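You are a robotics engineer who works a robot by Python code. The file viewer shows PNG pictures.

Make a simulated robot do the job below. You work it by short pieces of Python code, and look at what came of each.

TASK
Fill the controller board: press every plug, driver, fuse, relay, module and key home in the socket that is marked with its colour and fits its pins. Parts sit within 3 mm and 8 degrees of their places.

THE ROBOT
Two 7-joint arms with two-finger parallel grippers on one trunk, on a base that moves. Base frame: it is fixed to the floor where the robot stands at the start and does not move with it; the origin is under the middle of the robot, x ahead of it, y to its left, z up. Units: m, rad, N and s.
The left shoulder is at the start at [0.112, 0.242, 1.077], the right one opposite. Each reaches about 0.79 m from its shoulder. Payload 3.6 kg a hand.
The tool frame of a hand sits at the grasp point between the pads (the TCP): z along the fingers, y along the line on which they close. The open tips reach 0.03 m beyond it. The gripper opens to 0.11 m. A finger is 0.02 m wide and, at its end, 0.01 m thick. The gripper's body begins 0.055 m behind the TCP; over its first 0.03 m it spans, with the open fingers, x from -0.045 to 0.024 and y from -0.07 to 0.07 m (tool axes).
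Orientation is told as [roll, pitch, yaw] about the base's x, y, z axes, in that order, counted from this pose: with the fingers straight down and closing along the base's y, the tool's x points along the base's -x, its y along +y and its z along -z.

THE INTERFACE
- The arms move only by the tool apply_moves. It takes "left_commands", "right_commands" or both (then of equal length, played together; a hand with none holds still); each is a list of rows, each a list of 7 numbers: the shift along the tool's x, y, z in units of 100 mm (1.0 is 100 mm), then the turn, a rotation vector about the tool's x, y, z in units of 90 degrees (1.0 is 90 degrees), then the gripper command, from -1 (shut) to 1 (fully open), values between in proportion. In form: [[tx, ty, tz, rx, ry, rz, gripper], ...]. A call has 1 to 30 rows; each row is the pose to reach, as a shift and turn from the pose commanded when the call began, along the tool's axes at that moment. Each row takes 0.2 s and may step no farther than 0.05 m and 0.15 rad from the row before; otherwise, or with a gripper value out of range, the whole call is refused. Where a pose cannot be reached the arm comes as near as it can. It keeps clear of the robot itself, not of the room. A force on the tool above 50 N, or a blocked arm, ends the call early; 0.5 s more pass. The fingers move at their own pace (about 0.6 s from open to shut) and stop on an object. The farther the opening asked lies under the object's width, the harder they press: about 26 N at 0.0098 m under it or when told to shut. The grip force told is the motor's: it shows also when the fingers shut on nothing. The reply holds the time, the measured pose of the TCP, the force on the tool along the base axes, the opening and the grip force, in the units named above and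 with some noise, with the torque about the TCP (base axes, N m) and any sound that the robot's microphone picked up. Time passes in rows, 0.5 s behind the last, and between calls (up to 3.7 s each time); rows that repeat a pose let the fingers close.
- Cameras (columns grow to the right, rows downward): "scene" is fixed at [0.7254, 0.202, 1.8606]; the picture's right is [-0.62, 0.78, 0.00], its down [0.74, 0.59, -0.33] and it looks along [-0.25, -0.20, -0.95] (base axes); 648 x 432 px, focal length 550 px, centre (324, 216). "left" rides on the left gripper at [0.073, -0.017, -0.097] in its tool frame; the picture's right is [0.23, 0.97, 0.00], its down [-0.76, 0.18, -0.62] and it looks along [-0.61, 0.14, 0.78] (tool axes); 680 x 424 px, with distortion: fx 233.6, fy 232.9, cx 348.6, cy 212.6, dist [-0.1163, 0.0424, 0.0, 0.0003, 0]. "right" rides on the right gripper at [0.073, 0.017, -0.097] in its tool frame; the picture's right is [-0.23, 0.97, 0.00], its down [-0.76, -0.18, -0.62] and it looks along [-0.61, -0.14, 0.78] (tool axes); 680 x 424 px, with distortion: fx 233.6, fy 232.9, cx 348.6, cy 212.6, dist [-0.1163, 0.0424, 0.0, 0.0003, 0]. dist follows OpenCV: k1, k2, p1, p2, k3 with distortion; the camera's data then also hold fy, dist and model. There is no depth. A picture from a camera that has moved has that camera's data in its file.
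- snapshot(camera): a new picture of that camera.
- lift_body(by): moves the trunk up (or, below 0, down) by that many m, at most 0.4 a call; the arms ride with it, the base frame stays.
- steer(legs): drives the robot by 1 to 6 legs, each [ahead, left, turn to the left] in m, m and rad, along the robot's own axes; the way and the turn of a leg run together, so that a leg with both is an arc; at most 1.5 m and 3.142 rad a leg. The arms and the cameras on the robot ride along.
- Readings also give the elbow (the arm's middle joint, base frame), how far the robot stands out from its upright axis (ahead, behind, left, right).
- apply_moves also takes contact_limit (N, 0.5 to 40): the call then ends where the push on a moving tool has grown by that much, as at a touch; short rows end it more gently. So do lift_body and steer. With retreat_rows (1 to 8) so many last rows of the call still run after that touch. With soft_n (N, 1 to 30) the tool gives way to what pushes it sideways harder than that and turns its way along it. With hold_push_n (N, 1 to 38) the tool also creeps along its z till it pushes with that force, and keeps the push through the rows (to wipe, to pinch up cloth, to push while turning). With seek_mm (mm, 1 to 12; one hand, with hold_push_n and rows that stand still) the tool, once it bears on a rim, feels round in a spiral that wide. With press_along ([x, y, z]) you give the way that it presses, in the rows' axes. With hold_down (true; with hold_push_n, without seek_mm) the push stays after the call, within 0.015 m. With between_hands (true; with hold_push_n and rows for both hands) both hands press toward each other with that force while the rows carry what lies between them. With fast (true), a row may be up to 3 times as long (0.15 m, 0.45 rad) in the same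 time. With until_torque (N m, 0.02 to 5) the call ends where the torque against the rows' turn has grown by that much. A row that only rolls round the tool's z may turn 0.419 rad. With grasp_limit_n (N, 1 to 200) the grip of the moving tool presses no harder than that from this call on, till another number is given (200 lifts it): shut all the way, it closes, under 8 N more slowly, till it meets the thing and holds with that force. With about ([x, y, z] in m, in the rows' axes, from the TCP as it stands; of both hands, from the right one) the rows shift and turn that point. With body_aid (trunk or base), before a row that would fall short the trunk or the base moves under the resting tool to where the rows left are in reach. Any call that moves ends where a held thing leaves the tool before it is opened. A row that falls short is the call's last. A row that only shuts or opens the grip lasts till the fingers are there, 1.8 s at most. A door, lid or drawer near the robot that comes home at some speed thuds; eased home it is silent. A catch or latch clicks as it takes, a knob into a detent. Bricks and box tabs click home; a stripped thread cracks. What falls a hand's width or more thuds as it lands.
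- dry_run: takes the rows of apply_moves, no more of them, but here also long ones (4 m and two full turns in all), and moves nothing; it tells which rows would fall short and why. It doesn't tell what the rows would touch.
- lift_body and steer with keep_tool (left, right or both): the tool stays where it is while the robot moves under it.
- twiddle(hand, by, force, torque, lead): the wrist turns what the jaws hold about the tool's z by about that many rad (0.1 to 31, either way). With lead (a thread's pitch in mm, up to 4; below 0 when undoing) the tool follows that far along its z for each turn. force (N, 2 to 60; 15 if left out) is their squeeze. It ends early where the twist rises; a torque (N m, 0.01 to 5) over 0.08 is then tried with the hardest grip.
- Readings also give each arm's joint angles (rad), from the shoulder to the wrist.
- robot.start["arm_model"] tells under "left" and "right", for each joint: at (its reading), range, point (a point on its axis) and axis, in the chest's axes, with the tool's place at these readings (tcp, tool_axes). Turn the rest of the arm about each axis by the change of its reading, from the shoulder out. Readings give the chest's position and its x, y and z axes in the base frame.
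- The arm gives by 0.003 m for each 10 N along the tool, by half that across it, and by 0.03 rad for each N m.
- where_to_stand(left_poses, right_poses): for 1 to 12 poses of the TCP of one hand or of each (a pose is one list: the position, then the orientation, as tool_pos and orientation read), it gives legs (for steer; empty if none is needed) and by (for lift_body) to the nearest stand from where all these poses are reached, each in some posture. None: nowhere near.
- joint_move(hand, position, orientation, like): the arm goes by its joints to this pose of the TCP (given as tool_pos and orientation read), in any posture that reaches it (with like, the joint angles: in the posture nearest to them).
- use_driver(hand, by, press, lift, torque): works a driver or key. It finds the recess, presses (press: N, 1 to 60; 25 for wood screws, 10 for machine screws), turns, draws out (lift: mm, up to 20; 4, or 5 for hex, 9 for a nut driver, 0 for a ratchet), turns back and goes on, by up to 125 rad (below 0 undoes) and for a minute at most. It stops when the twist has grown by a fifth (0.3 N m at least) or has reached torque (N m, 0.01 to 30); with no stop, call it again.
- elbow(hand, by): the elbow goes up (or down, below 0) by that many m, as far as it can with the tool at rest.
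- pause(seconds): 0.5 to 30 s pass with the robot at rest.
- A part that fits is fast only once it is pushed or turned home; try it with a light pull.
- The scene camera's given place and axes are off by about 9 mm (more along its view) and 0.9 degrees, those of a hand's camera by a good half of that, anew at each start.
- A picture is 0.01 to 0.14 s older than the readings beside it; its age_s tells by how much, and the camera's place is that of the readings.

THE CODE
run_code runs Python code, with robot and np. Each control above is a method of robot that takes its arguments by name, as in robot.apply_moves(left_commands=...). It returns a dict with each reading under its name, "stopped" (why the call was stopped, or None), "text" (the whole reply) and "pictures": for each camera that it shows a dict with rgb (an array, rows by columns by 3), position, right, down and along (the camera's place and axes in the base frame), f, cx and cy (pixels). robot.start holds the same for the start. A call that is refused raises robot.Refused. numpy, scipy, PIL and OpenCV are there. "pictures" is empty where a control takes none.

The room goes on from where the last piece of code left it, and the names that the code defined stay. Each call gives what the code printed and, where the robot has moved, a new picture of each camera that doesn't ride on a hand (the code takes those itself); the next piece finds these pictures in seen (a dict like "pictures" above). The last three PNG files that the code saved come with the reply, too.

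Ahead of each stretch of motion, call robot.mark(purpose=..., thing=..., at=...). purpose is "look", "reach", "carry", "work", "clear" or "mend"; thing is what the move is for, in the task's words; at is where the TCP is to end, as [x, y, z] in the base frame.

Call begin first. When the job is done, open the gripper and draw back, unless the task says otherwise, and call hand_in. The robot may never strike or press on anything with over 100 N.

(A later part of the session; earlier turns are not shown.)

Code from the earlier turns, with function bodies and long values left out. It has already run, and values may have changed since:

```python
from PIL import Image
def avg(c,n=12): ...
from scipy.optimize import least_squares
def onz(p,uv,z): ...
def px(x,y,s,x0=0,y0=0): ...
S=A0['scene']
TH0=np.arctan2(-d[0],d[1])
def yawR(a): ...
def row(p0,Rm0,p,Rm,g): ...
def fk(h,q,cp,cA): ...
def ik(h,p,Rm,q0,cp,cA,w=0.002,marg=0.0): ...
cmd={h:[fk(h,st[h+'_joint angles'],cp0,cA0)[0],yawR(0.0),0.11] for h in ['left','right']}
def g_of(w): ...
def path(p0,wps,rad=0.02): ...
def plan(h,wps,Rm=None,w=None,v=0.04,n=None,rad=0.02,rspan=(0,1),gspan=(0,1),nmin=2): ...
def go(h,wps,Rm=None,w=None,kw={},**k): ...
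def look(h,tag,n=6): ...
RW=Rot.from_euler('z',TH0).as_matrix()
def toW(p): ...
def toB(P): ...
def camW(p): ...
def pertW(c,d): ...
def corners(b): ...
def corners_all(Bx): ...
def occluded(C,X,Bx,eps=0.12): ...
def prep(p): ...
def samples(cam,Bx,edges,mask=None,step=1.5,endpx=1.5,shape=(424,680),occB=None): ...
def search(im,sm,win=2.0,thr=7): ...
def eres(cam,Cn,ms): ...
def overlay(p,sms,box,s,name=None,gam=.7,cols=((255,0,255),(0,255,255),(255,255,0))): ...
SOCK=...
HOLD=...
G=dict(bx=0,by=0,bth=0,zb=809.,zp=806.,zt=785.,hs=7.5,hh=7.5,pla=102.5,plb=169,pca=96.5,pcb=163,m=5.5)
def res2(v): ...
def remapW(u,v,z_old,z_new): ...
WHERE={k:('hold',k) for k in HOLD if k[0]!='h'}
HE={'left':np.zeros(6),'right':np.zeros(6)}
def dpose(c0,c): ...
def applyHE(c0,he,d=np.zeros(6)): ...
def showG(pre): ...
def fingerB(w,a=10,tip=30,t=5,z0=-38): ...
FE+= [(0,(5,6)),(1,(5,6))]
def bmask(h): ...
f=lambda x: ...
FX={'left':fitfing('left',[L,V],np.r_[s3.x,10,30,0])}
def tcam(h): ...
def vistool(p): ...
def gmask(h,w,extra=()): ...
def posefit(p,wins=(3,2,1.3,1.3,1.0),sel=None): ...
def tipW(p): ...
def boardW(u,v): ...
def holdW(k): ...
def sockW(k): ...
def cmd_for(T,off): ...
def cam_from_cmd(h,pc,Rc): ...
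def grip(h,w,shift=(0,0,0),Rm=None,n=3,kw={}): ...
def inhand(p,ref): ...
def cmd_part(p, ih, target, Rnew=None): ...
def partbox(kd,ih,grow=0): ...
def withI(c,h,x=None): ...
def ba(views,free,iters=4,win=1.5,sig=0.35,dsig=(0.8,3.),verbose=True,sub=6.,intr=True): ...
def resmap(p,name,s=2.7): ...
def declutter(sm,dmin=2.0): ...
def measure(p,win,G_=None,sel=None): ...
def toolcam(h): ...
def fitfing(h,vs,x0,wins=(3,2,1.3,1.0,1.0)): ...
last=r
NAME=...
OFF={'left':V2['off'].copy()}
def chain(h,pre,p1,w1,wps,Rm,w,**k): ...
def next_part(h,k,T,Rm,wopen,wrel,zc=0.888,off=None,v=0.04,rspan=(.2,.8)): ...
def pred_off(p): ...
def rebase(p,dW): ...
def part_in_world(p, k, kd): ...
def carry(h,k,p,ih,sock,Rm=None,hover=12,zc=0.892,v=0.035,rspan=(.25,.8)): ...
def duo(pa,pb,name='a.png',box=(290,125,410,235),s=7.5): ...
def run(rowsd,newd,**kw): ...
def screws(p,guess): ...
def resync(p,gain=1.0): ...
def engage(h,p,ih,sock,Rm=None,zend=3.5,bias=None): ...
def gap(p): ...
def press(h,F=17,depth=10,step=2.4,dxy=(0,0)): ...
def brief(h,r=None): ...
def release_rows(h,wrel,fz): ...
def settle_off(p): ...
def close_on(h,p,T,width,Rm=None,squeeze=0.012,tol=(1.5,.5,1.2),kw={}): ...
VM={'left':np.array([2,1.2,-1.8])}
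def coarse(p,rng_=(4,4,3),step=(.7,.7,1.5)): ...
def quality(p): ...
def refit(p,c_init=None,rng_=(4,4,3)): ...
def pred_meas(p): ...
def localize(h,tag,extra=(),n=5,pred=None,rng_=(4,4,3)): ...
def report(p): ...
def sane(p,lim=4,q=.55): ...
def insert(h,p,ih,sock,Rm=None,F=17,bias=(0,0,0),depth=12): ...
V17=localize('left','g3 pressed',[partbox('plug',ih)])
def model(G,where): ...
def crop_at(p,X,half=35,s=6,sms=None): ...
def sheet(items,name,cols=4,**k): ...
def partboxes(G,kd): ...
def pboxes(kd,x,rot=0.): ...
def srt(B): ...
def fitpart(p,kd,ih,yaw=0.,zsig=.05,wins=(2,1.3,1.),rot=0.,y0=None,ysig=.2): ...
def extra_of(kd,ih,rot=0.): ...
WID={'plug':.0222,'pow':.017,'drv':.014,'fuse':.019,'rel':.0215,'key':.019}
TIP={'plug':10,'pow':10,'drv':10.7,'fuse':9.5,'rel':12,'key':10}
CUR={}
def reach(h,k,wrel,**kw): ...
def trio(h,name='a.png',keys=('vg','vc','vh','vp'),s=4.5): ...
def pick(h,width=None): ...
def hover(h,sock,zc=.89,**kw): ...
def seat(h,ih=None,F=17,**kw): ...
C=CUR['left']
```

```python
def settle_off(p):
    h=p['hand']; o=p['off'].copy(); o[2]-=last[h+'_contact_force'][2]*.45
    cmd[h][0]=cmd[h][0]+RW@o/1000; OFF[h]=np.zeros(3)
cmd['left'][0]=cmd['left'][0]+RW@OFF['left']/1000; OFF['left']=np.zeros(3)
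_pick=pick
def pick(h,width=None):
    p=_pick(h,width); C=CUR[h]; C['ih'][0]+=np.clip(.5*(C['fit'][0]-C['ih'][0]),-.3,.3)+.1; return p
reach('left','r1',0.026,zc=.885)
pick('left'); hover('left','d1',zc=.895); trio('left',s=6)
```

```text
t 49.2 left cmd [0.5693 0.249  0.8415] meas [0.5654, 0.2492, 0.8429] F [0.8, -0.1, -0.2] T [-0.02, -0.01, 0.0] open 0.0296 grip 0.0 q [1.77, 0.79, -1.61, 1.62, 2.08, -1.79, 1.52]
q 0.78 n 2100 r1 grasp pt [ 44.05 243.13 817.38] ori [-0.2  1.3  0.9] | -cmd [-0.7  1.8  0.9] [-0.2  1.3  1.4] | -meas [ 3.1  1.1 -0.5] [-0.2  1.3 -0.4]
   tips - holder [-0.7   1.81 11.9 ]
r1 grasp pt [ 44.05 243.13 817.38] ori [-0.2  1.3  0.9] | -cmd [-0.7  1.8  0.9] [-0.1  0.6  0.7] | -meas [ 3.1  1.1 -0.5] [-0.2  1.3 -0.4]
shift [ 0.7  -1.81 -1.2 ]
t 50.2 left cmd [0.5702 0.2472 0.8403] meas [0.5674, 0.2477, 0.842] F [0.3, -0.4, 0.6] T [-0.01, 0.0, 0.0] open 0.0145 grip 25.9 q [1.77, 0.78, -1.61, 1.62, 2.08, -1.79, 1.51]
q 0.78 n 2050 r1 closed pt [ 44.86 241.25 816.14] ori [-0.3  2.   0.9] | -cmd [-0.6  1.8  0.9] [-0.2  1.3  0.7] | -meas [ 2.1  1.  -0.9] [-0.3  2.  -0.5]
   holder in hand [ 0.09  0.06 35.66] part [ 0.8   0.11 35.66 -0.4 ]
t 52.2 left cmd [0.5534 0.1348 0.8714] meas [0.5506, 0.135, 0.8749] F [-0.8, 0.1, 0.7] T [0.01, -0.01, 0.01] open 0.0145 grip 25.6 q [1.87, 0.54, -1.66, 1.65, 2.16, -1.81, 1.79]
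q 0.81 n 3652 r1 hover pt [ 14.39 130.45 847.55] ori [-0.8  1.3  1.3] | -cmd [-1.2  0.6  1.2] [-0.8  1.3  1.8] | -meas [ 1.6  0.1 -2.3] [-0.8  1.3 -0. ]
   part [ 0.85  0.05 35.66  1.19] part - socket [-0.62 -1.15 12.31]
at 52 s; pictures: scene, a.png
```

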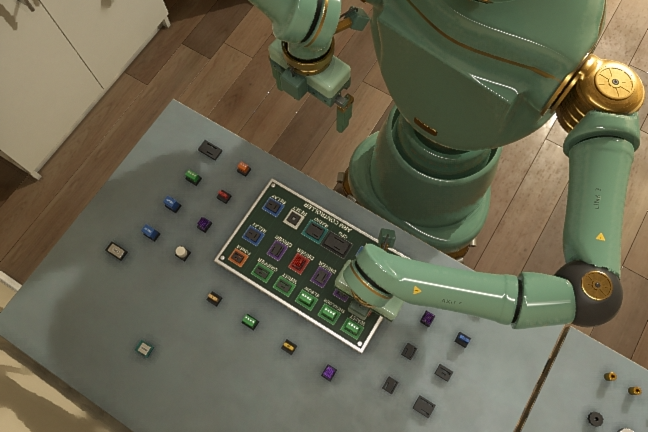

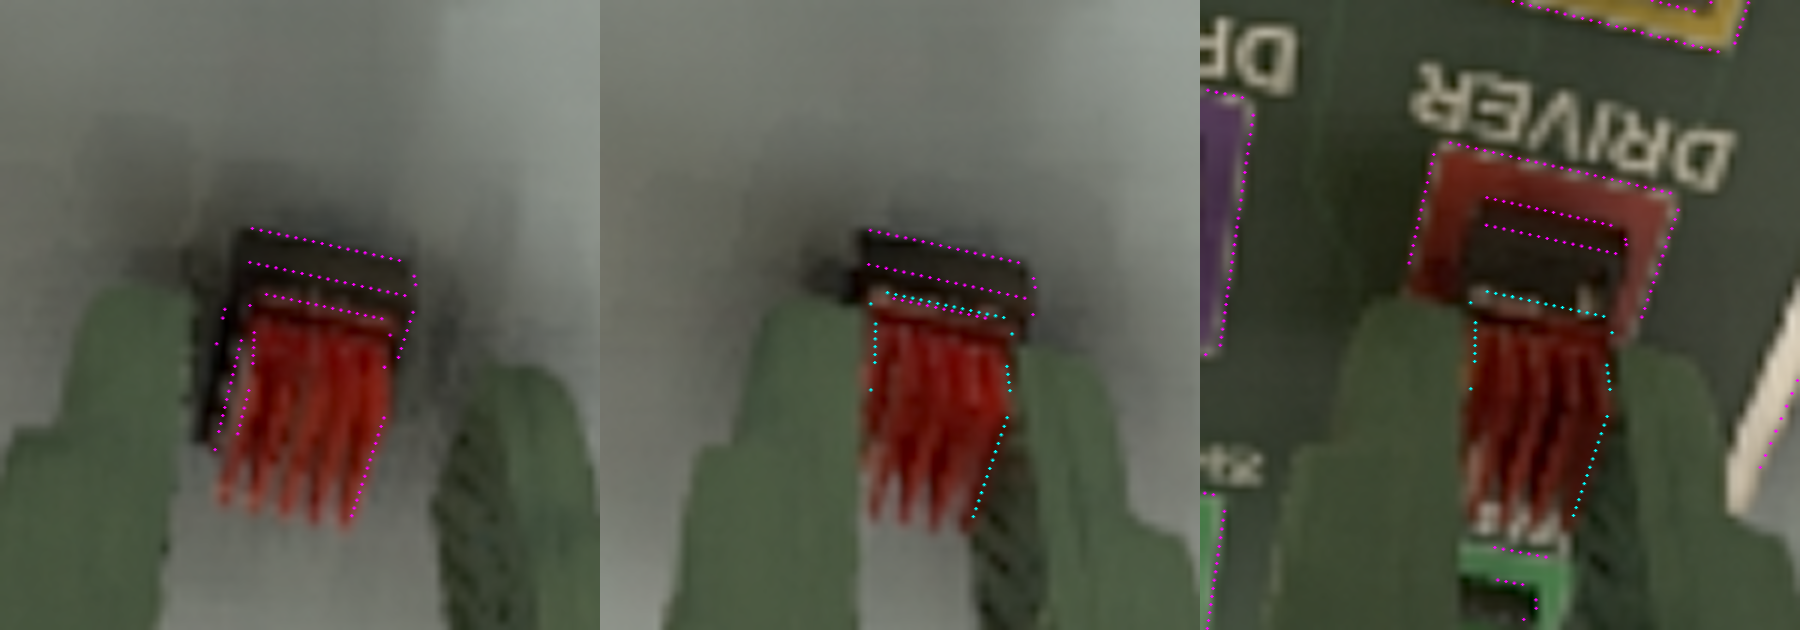

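```python
KS=0.007
def next_part(h,k,T,Rm,wopen,wrel,zc=0.888,off=None,v=0.04,rspan=(.2,.8)):
    off=OFF[h] if off is None else off; pg=cmd_for(T,off); pg[:2]-=KS*(pg-cmd[h][0])[:2]
    pre,p1=release_rows(h,wrel,last[h+'_contact_force'][2])
    rows,new=chain(h,pre,p1,wrel,[[p1[0],p1[1],zc],[pg[0],pg[1],zc],pg],Rm,wopen,v=v,rad=.015,rspan=rspan,gspan=(.25,.6))
    robot.mark(purpose='reach',thing=NAME[HOLD[k][0]] if k in HOLD else NAME[k],at=[float(x) for x in pg])
    return run({h:rows},{h:new})
def carry(h,k,p,ih,sock,Rm=None,hover=12,zc=0.895,v=0.035,rspan=(.25,.8)):
    Rm=cmd[h][1] if Rm is None else Rm; ph=cmd_part(p,ih,sockW(sock)+[0,0,hover],Rm); p0=cmd[h][0]; ph[:2]-=KS*(ph-p0)[:2]
    robot.mark(purpose='carry',thing=NAME[SOCK[sock][0]],at=[float(x) for x in ph]); WHERE[k]=('hand',h)
    return go(h,[[p0[0],p0[1],zc],[ph[0],ph[1],zc],ph],Rm,v=v,rad=0.015,rspan=rspan)
ok=seat('left'); trio('left','b.png')
if ok:
    reach('left','p1',0.026,zc=.885); pick('left'); hover('left','d3',zc=.895); trio('left',s=6)
```

```text
r1 hover pt [ 14.39 130.45 847.55] ori [-0.8  1.3  1.3] | -cmd [-1.2  0.6  1.2] [-0.3  0.5  0.7] | -meas [ 1.6  0.1 -2.3] [-0.8  1.3 -0. ]
t 55.2 left cmd [0.5538 0.136  0.8454] meas [0.5526, 0.1362, 0.8615] F [-0.4, 0.5, 2.0] T [-0.03, -0.01, -0.01] open 0.0145 grip 26.2 q [1.84, 0.54, -1.66, 1.64, 2.13, -1.79, 1.77]
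    ['heard: snap', 'stopped in row 12 (left hand): the force on the tool changed by as much as was asked; the commanded pose now l']
q 0.80 n 3551 r1 pressed pt [ 16.16 131.81 834.39] ori [-0.9  0.5  0.6] | -cmd [-0.   0.8  0.3] [-0.9  0.5  1.1] | -meas [ 1.2  0.5 -2.1] [-0.9  0.5 -0.7]
   part - socket [ 1.17  0.21 -0.85]
   part [-0.24  0.27 35.66  1.12] snap True
t 57.6 left cmd [0.4999 0.2401 0.8415] meas [0.4977, 0.2398, 0.8439] F [0.2, -0.4, 0.8] T [-0.01, 0.01, 0.03] open 0.0287 grip 0.2 q [1.8, 0.91, -1.68, 1.95, 2.04, -1.75, 1.7]
q 0.73 n 2393 p1 grasp pt [-25.71 241.34 817.19] ori [-0.3 -5.1  1.5] | -cmd [-0.5  0.6  0.7] [-0.3 -5.1  2. ] | -meas [ 1.5  0.7 -1.7] [0.7 1.9 2.1]
   tips - holder [-0.21 -0.13 11.71]
p1 grasp pt [-25.71 241.34 817.19] ori [-0.3 -5.1  1.5] | -cmd [-0.6  0.6  0.7] [-0.2 -2.6  1. ] | -meas [ 1.5  0.7 -1.7] [0.7 1.9 2.1]
shift [ 0.21  0.13 -1.01]
t 58.2 left cmd [0.4999 0.2401 0.8415] meas [0.4986, 0.2396, 0.8447] F [-0.4, -0.4, -0.2] T [-0.02, 0.02, 0.0] open 0.0129 grip 23.9 q [1.8, 0.91, -1.68, 1.94, 2.05, -1.75, 1.7]
q 0.73 n 2387 p1 closed pt [-25.14 241.35 817.74] ori [-0.3 -5.2  0.8] | -cmd [0.  0.7 1.3] [-0.2 -2.6  0.3] | -meas [ 1.3  1.  -2. ] [-1.3 -0.2 -1.6]
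   holder in hand [ 0.42  0.12 37.25] part [ 0.71  0.06 37.25  0.  ]
t 61.1 left cmd [0.564  0.038  0.8726] meas [0.5623, 0.0364, 0.8742] F [-1.2, -0.2, 0.1] T [0.01, 0.03, 0.02] open 0.0129 grip 24.9 q [1.88, 0.24, -1.68, 1.42, 2.19, -1.78, 1.84]
q 0.77 n 3539 p1 hover pt [ 13.83  31.73 847.35] ori [ 3.1 -1.4  1.2] | -cmd [-0.9 -0.7 -0.2] [ 3.1 -1.4  1.7] | -meas [ 0.9  0.6 -1.8] [-0.9 -0.4  1.8]
   part [ 1.21  0.02 37.25  1.97] part - socket [-1.25  0.2  10.52]
at 61 s; pictures: scene, b.png, a.png
```

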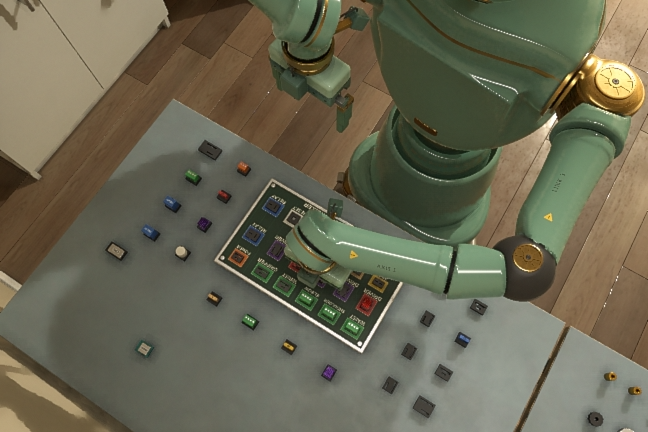

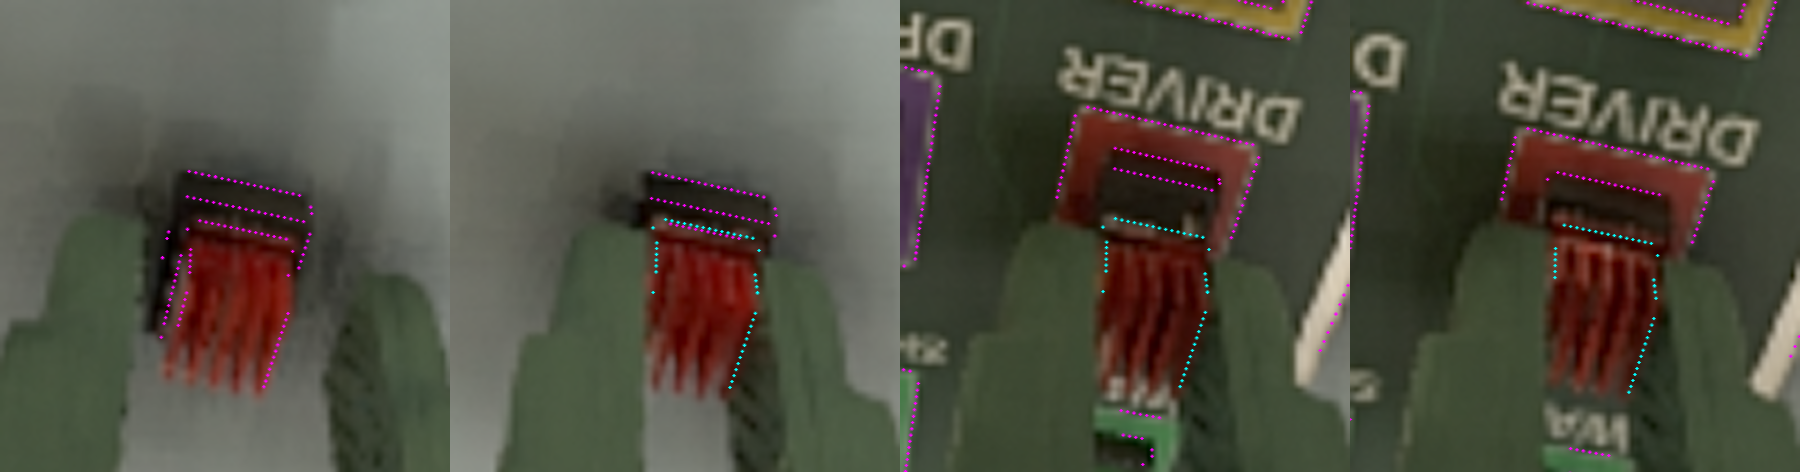

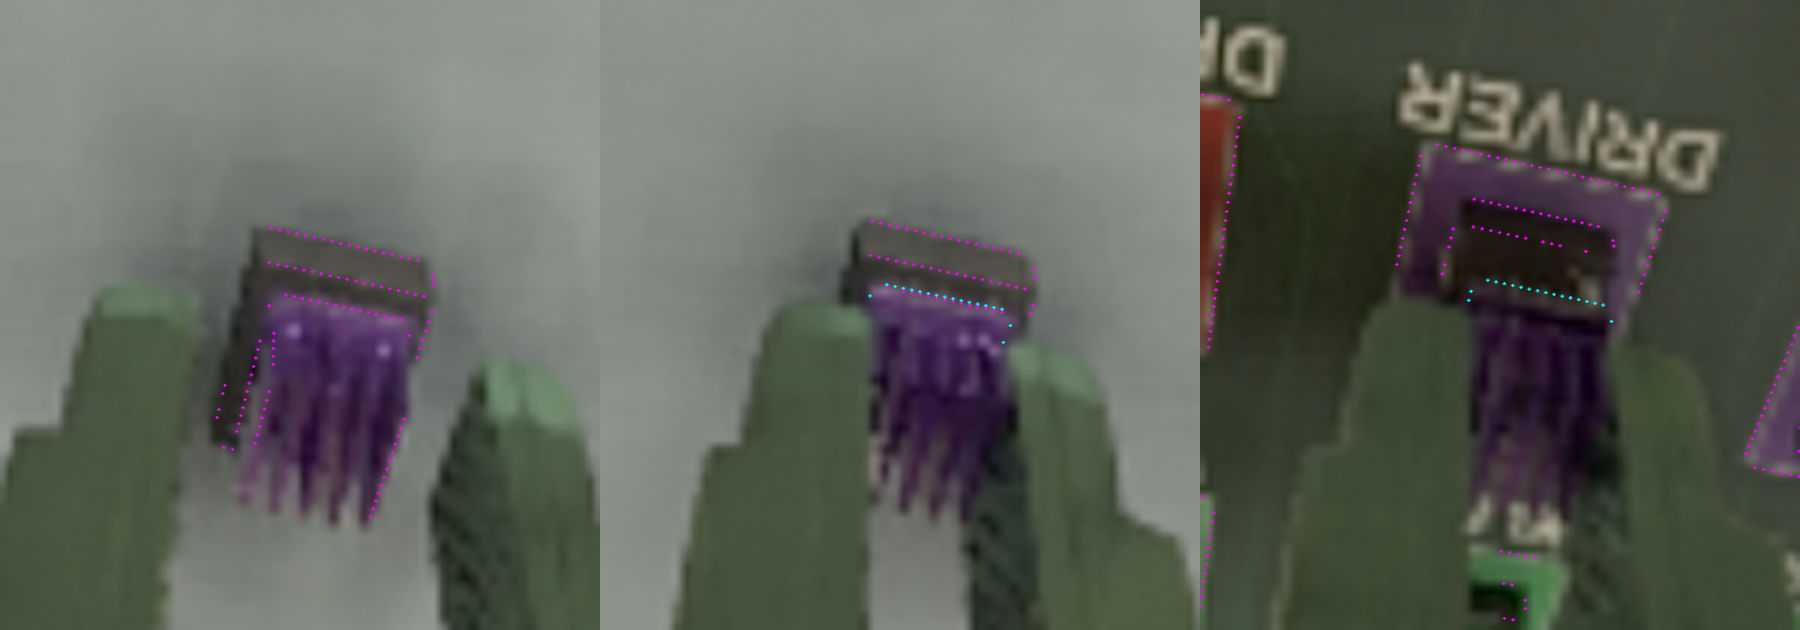

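```python
WID['drv']=.0138; TIP['drv']=12.3; TIP['plug']=9.7; TIP['fuse']=9.3
ok=seat('left'); trio('left','b.png')
if ok:
    reach('left','fb',0.026,zc=.885); pick('left'); trio('left',s=8)
```

```text
p1 hover pt [ 13.83  31.73 847.35] ori [ 3.1 -1.4  1.2] | -cmd [-1.  -0.7 -0.2] [ 1.3 -0.5  0.7] | -meas [ 0.9  0.6 -1.8] [-0.9 -0.4  1.8]
t 63.8 left cmd [0.5653 0.038  0.8484] meas [0.564, 0.036, 0.863] F [-1.9, 0.9, 2.2] T [0.02, 0.06, 0.03] open 0.0129 grip 23.9 q [1.86, 0.24, -1.69, 1.4, 2.16, -1.77, 1.83]
    ['heard: snap', 'stopped in row 11 (left hand): the force on the tool changed by as much as was asked; the commanded pose now l']
q 0.76 n 3458 p1 pressed pt [ 15.21  31.49 836.54] ori [ 4.1 -1.9  1.2] | -cmd [-0.9 -0.8 -0.5] [ 4.1 -1.9  1.7] | -meas [ 0.7  0.9 -1.5] [-1.9 -0.9  1.8]
   part - socket [ 0.13 -0.02 -0.29]
   part [ 0.71  0.07 37.25  1.63] snap True
t 67.4 left cmd [0.4915 0.312  0.8401] meas [0.4892, 0.3132, 0.8394] F [-0.3, 0.1, 0.2] T [-0.03, 0.0, -0.02] open 0.0319 grip 0.0 q [1.8, 1.1, -1.69, 1.94, 2.04, -1.74, 1.5]
q 0.76 n 1481 fb grasp pt [-24.69 314.82 814.46] ori [-3.7  1.7 -2.5] | -cmd [ 0.5  1.8 -0.6] [-3.7  1.7 -2. ] | -meas [2.6 0.4 0.1] [ 0.3  0.7 -2.9]
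   tips - holder [ 0.74 -0.19  8.98]
fb grasp pt [-24.69 314.82 814.46] ori [-3.7  1.7 -2.5] | -cmd [ 0.5  1.8 -0.6] [-1.9  0.8 -1. ] | -meas [2.6 0.4 0.1] [ 0.3  0.7 -2.9]
shift [-0.74  0.19  0.32]
t 68.0 left cmd [0.4915 0.312  0.8401] meas [0.4897, 0.3133, 0.8391] F [-0.1, 0.7, 0.7] T [-0.03, 0.02, -0.01] open 0.0181 grip 26.0 q [1.8, 1.1, -1.69, 1.94, 2.05, -1.74, 1.49]
q 0.78 n 1435 fb closed pt [-24.19 314.9  814.08] ori [-4.7  2.6 -2.6] | -cmd [ 1.   1.9 -1. ] [-2.8  1.7 -1.1] | -meas [ 2.6  0.4 -0. ] [-0.7  1.6 -3. ]
   holder in hand [ 1.22  0.15 33.6 ] part [ 0.99  0.01 33.6   0.56]
at 68 s; pictures: scene, b.png, a.png
```

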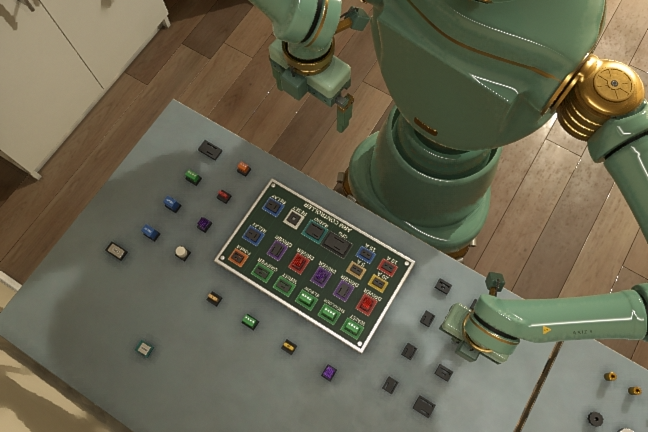

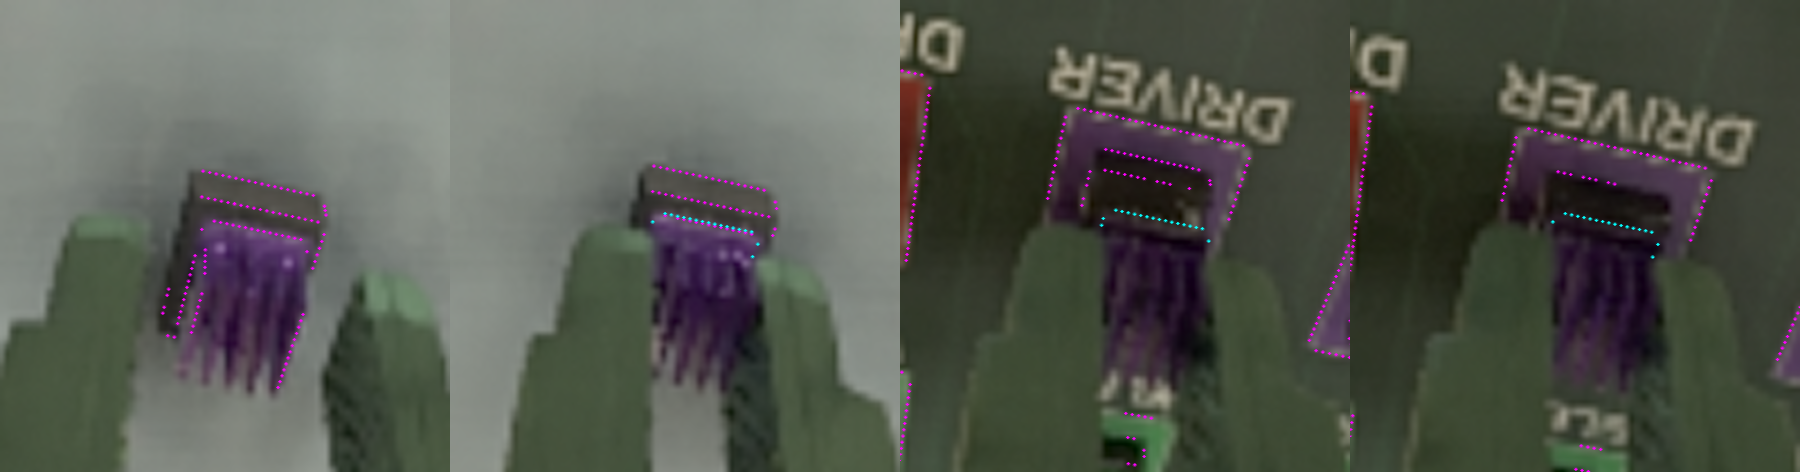

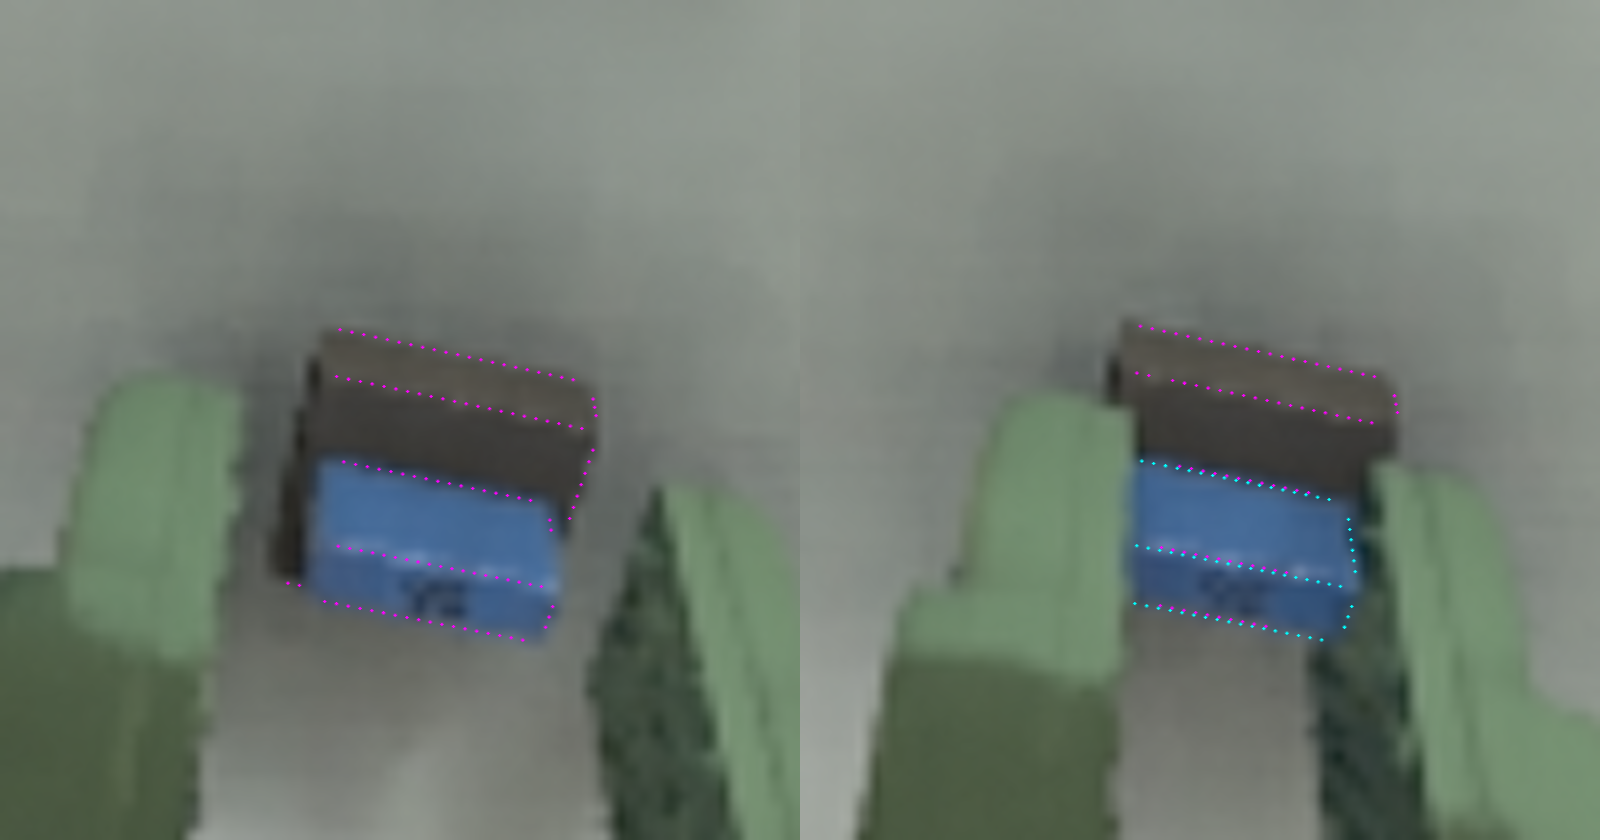

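```python
CUR['left']['ih'][0]=1.1
hover('left','f15',zc=.89); trio('left',keys=('vc','vh'),s=8)
```

```text
t 70.8 left cmd [0.4768 0.077  0.8712] meas [0.4766, 0.0759, 0.8711] F [1.1, 0.5, -0.7] T [0.0, -0.01, 0.01] open 0.0181 grip 26.3 q [1.93, 0.46, -1.73, 1.89, 2.14, -1.72, 2.06]
q 0.78 n 2231 fb hover pt [-67.17  81.75 845.76] ori [-1.3  0.3 -2.9] | -cmd [ 0.1  0.4 -0.4] [-1.3  0.3 -2.4] | -meas [ 0.5  1.4 -0.3] [-2.3 -0.7 -0.2]
   part [ 1.14 -0.05 33.6  -5.21] part - socket [-0.52  0.09 12.58]
at 71 s; pictures: scene, a.png
```

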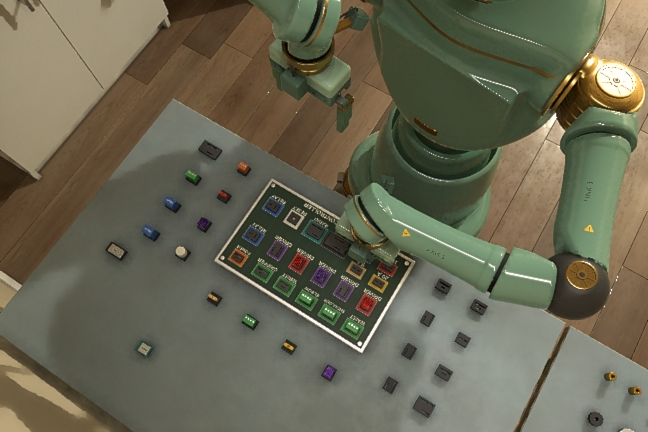

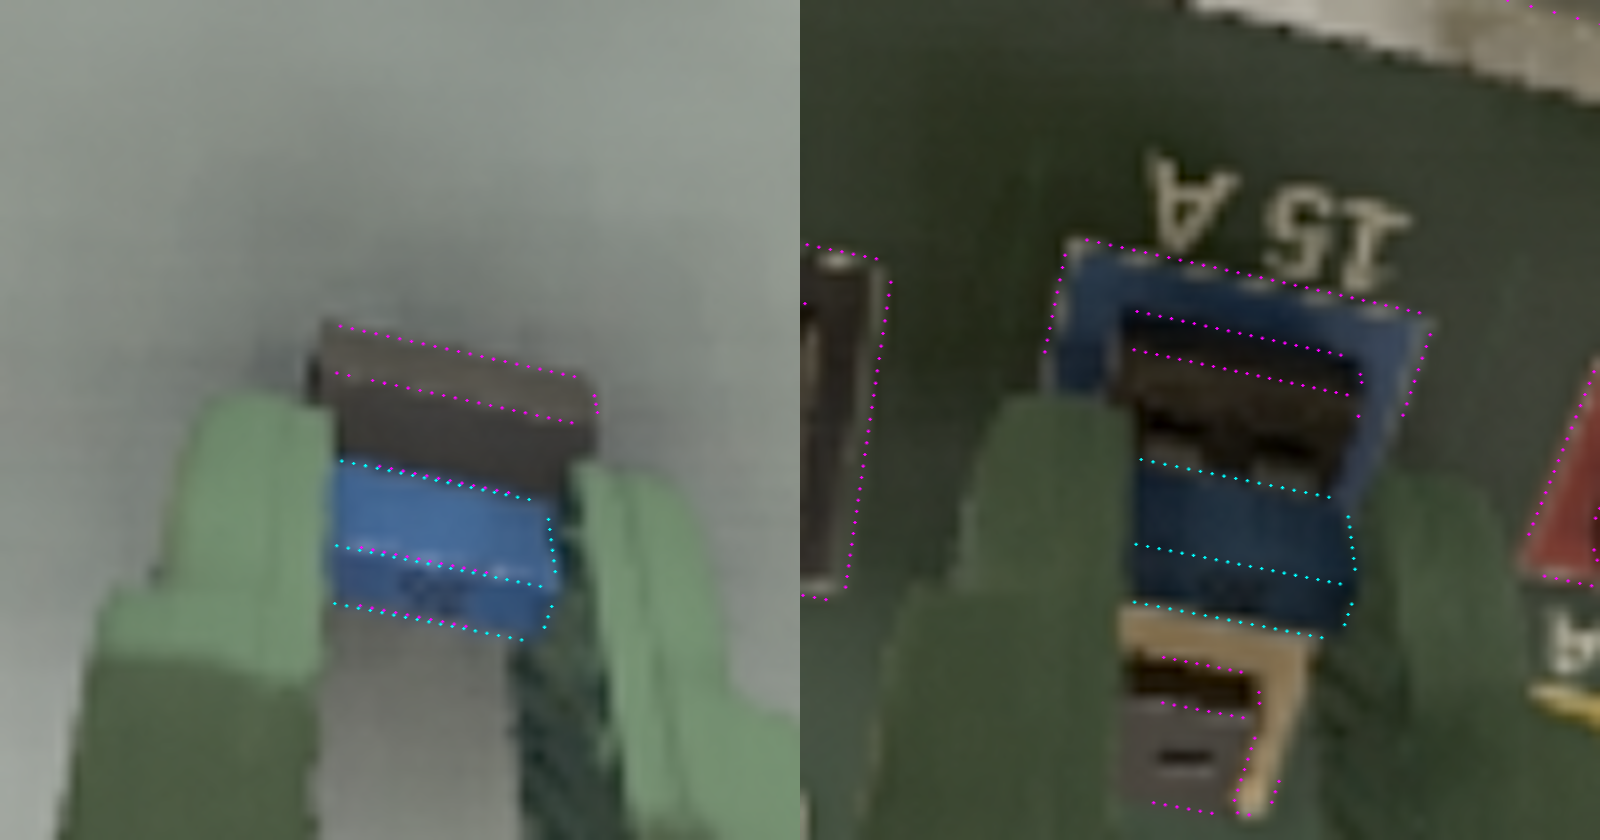

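```python
ok=seat('left'); trio('left')
```

```text
fb hover pt [-67.17  81.75 845.76] ori [-1.3  0.3 -2.9] | -cmd [ 0.1  0.4 -0.4] [-0.5  0.1 -0.9] | -meas [ 0.5  1.4 -0.3] [-2.3 -0.7 -0.2]
t 73.8 left cmd [0.4773 0.0769 0.8452] meas [0.4754, 0.0761, 0.8599] F [-1.6, 0.0, 3.1] T [0.0, 0.04, 0.03] open 0.0181 grip 26.1 q [1.9, 0.46, -1.74, 1.88, 2.11, -1.71, 2.06]
    ['heard: snap', 'stopped in row 12 (left hand): the force on the tool changed by as much as was asked; the commanded pose now l']
q 0.76 n 2160 fb pressed pt [-66.66  81.71 832.98] ori [-0.8  0.9 -2.3] | -cmd [ 0.1  0.4 -0.6] [-0.8  0.9 -1.8] | -meas [ 2.2  1.  -1.9] [-1.8 -2.1  0.3]
   part - socket [-0.01  0.06 -0.2 ]
   part [ 1.27 -0.   33.6   0.12] snap True
at 74 s; pictures: scene, a.png
```

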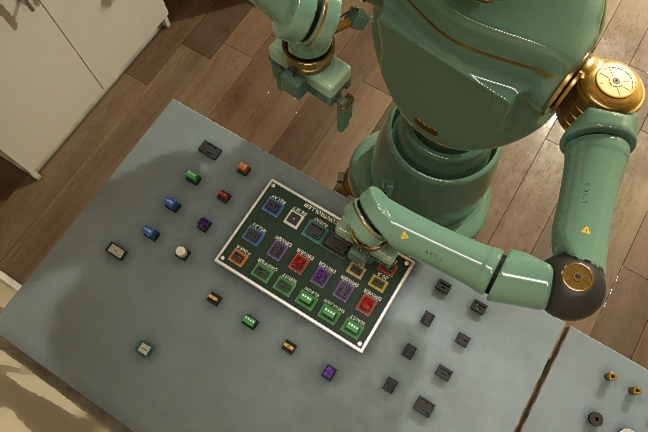

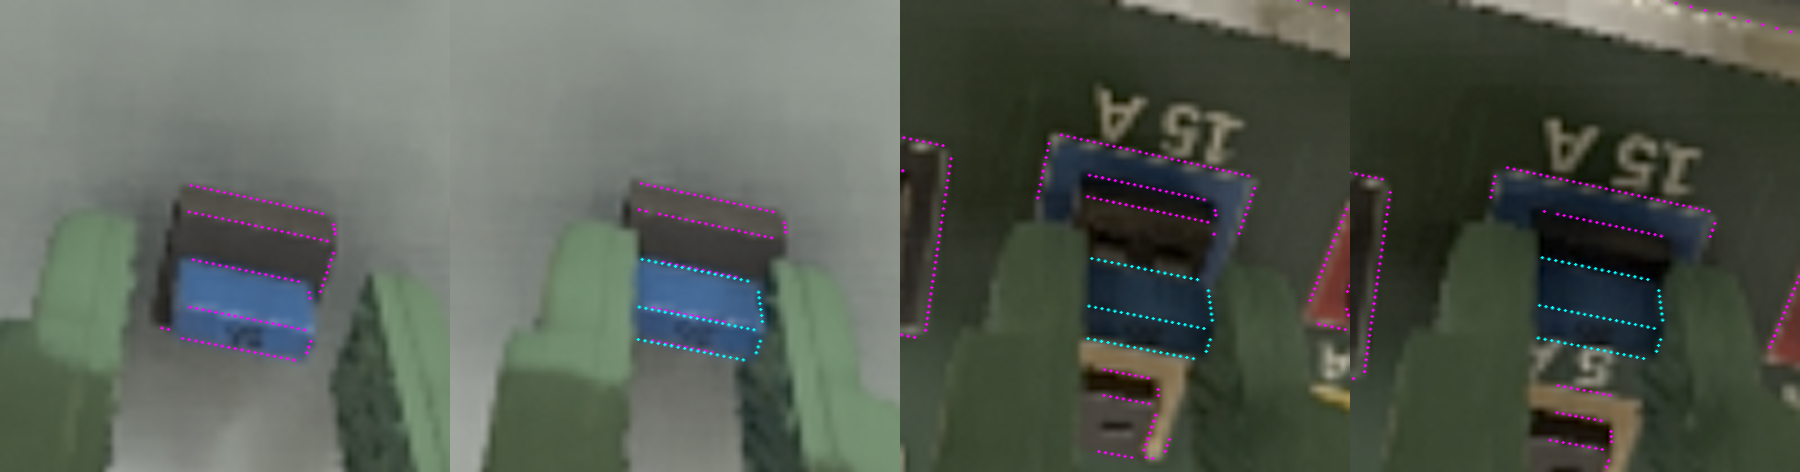

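```python
h='right'; print(cmd[h][0],last['right_tool_pos'])
p0,Rm0,_=cmd[h]; RB=yawR(TH0)
seq=[('or','power'),('g5','gripper'),('p3','d5'),('b1','rel2'),('fr','f10')]
rows=[]
for k,s_ in seq:
    for P_ in(holdW(k),sockW(s_)):
        rows.append(row(p0,Rm0,toB(P_+[0,0,35]),RB,0))
    print(k,toB(holdW(k)),s_,toB(sockW(s_)))
    print(robot.dry_run(right_commands=rows)['text'])
for k in('b2','key','ft','g4','fy','p2'): print(k,toB(holdW(k)))
Sx=avg('scene',10); Sx['c']=S['c']
for nm,uv in(('cpu',px(186,848,7,90,130)),('radio',px(381,1532,7,90,130))): print(nm,onz(S['c'],uv,810),toB(onz(S['c'],uv,810)))
```

```text
[ 0.3965 -0.1065  1.1074] [0.3969, -0.1068, 1.1075]
or [ 0.4844 -0.2311  0.8055] power [ 0.6336 -0.1119  0.8246]
every row is in reach
g5 [ 0.5641 -0.3     0.8055] gripper [ 0.6271 -0.0563  0.8246]
every row is in reach
p3 [ 0.6234 -0.214   0.8055] d5 [ 0.5755 -0.0623  0.8246]
every row is in reach
b1 [ 0.6328 -0.2922  0.8055] rel2 [ 0.5126 -0.1261  0.8246]
right hand would fall short: row 7 (row 7: joint 7 at its end (1 is at the shoulder); short by 0.054 m and 0.0 rad; another posture of the arm reaches the last pose; with body_aid the robot looks for a place from which the rows are in reach)
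fr [ 0.5539 -0.2236  0.8055] f10 [0.4707 0.1251 0.8246]
right hand would fall short: row 7, 10 (row 7: joint 7 at its end (1 is at the shoulder); short by 0.054 m and 0.0 rad; no clear posture reaches the last pose from here; it does with the base 0.1 m ahead and 0.0 to the left; it does with the tool turned by [0.07, -0.524, 0.0] rad about the base axes; with body_aid the robot looks for a place from which the rows are in reach)
b2 [ 0.7024 -0.2842  0.8055]
key [ 0.6934 -0.2072  0.8055]
ft [ 0.7212 -0.0987  0.8055]
g4 [ 0.7113 -0.0159  0.8055]
fy [0.7013 0.0706 0.8055]
p2 [0.6914 0.1569 0.8055]
cpu [ 179.5316 -337.4866  810.    ] [ 0.7711 -0.31    0.81  ]
radio [ 298.8484 -175.6398  810.    ] [ 0.8706 -0.1353  0.81  ]
at 74 s; pictures: scene
```

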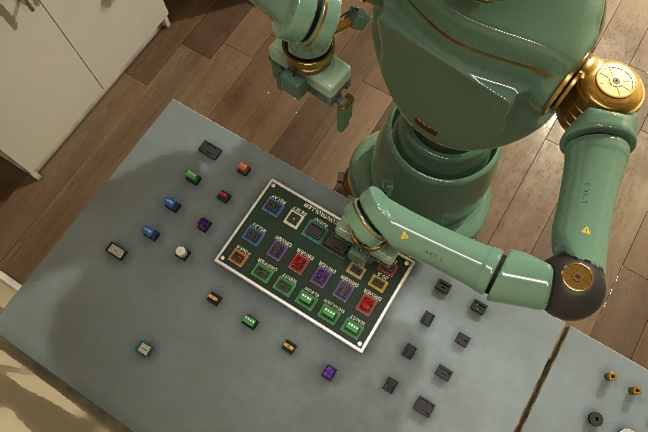

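```python
cpn,cAn=np.array(last['chest position']),np.array(last['chest axes']); q0=np.array(last['right_joint angles'])
tg=toB(holdW('or'))*[1,1,0]+[0,0,.96]
q1,e=ik('right',tg,RB,np.array([2.1,.85,-1.66,1.96,2.1,-1.9,1.49]),cpn,cAn); print(q1,e)
bodyp=np.array([[x,y,z] for x in(-.045,.024) for y in(-.07,.07) for z in(-.055,-.1)]+[[.09,.017,-.1],[0,.065,.03],[0,-.065,.03]])
for t in np.linspace(0,1,11):
    p,Rm,el=fk('right',q0+(q1-q0)*t,cpn,cAn); B=p+bodyp@Rm.T; print(round(t,1),p.round(3),Rm[:,2].round(2),'low',B[:,2].min().round(3),'xmin',B[:,0].min().round(3))
for x,y,yw in[(.34,0,0),(.31,0,0),(.28,0,0),(.31,-.06,0),(.28,-.06,0),(.31,-.12,0),(.31,0,-1.57),(.28,0,-1.57),(.31,0,1.57)]:
    print(x,y,yw,robot.dry_run(right_commands=[row(p0,Rm0,[.42,y-.05,.9],yawR(yw),0),row(p0,Rm0,[x,y-.03,.9],yawR(yw),0),row(p0,Rm0,[x,y-.03,.85],yawR(yw),0)])['text'][:150])
```

```text
[ 2.1402  0.8987 -1.7168  1.9726  2.4117 -1.9326  1.5706] 9.14711157894269e-06
0.0 [ 0.396 -0.107  1.109] [-0.  0. -1.] low 1.079 xmin 0.306
0.1 [ 0.373 -0.058  1.11 ] [-0.19  0.32 -0.93] low 1.066 xmin 0.311
0.2 [ 0.358 -0.01   1.142] [-0.33  0.63 -0.7 ] low 1.1 xmin 0.306
0.3 [0.373 0.024 1.193] [-0.32  0.88 -0.36] low 1.168 xmin 0.303
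0.4 [0.425 0.034 1.239] [-0.1   0.99 -0.04] low 1.169 xmin 0.348
0.5 [0.501 0.015 1.251] [0.25 0.96 0.1 ] low 1.159 xmin 0.407
0.6 [ 0.574 -0.027  1.217] [ 0.59  0.81 -0.  ] low 1.143 xmin 0.466
0.7 [ 0.612 -0.081  1.144] [ 0.75  0.59 -0.3 ] low 1.091 xmin 0.482
0.8 [ 0.601 -0.137  1.06 ] [ 0.66  0.36 -0.66] low 1.024 xmin 0.481
0.9 [ 0.551 -0.187  0.994] [ 0.37  0.16 -0.91] low 0.966 xmin 0.431
1.0 [ 0.484 -0.231  0.96 ] [ 0.  0. -1.] low 0.93 xmin 0.393
0.34 0 0 every row is in reach
0.31 0 0 right hand would fall short: row 2, 3 (row 2: the arm would meet the robot's body; short by 0.021 m and 0.0 rad; the last pose is in reach with the tr
0.28 0 0 right hand would fall short: row 2, 3 (row 2: the arm would meet the robot's body; short by 0.05 m and 0.0 rad; the last pose is in reach with the tru
0.31 -0.06 0 right hand would fall short: row 2, 3 (row 2: the arm would meet the robot's body; short by 0.006 m and 0.0 rad; the last pose is in reach with the tr
0.28 -0.06 0 right hand would fall short: row 2, 3 (row 2: the arm would meet the robot's body; short by 0.034 m and 0.0 rad; the last pose is in reach with the tr
0.31 -0.12 0 right hand would fall short: row 2, 3 (row 2: joint 4 at its end (1 is at the shoulder); short by 0.027 m and 0.0 rad; the last pose is in reach with 
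0.31 0 -1.57 every row is in reach
0.28 0 -1.57 right hand would fall short: row 2, 3 (row 2: the arm would meet the robot's body; short by 0.021 m and 0.0 rad; the last pose is in reach with the tr
0.31 0 1.57 right hand would fall short: row 1, 2 (row 1: joint 7 at its end (1 is at the shoulder); short by 0.096 m and 0.698 rad; another posture of the arm re
at 74 s; pictures: scene
```

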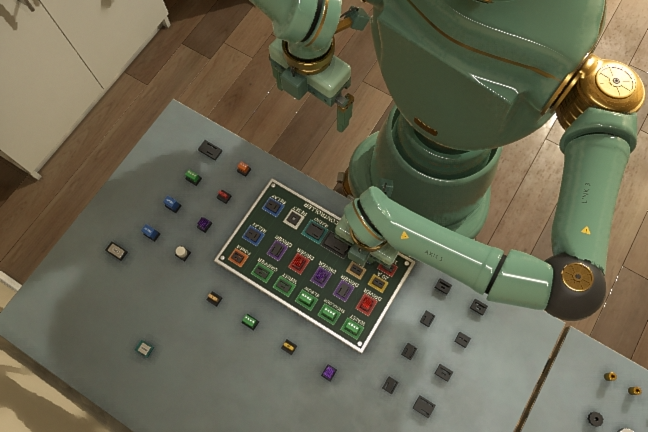

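```python
def leave(h,to,wrel,w,Rm=None,zc=.9):
    pre,p1=release_rows(h,wrel,last[h+'_contact_force'][2]); to=np.array(to,float)
    robot.mark(purpose='clear',thing='controller board',at=[float(x) for x in to])
    rows,new=chain(h,pre,p1,wrel,[[p1[0],p1[1],zc],to],Rm,w,v=.04,rad=.02,gspan=(.25,.6))
    return run({h:rows},{h:new})
leave('left',[0.51,0.335,0.935],0.029,0.029)
robot.mark(purpose='reach',thing='orange power plug',at=[float(x) for x in tg])
r=robot.joint_move(hand='right',position=[float(x) for x in tg],orientation=[0.,0.,float(TH0)],like=[float(x) for x in q1]); last=r
cmd['right']=[tg.copy(),RB.copy(),.11]; brief('right'); print(r['right_orientation'],r['stopped'])
FX['right']=np.r_[HE['right'],10,30,.9]; VM['right']=np.zeros(3)
W1=localize('right','or high',rng_=(7,7,6))
sm=samples(tcam('right'),fingerB(110.9,9.75),FE,bmask('right'))
overlay(W1,[W1['sm'],sm],(0,0,680,424),2.7,'a.png');
```

```text
t 76.8 left cmd [0.51  0.335 0.935] meas [0.5088, 0.3348, 0.938] F [0.4, -0.4, -0.7] T [0.0, 0.01, 0.01] open 0.0286 grip 0.1 q [2.06, 1.1, -1.69, 1.84, 2.35, -1.98, 1.51]
t 82.1 right cmd [ 0.4844 -0.2311  0.96  ] meas [0.484, -0.2309, 0.9604] F [0.8, -0.1, -0.3] T [-0.05, -0.03, 0.02] open 0.11 grip 0.1 q [2.15, 0.9, -1.73, 1.97, 2.41, -1.92, 1.56]
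[0.002, 0.004, 0.118] None
q 0.76 n 1909 or high pt [ -97.53 -225.88  935.17] ori [ 1.1 -2.2 -1.2] | -cmd [-1.6 -0.4  0.2] [ 1.1 -2.2 -1.2] | -meas [-1.2 -0.7 -0.2] [-0.9 -6.2 -1.6]
at 82 s; pictures: scene, a.png
```

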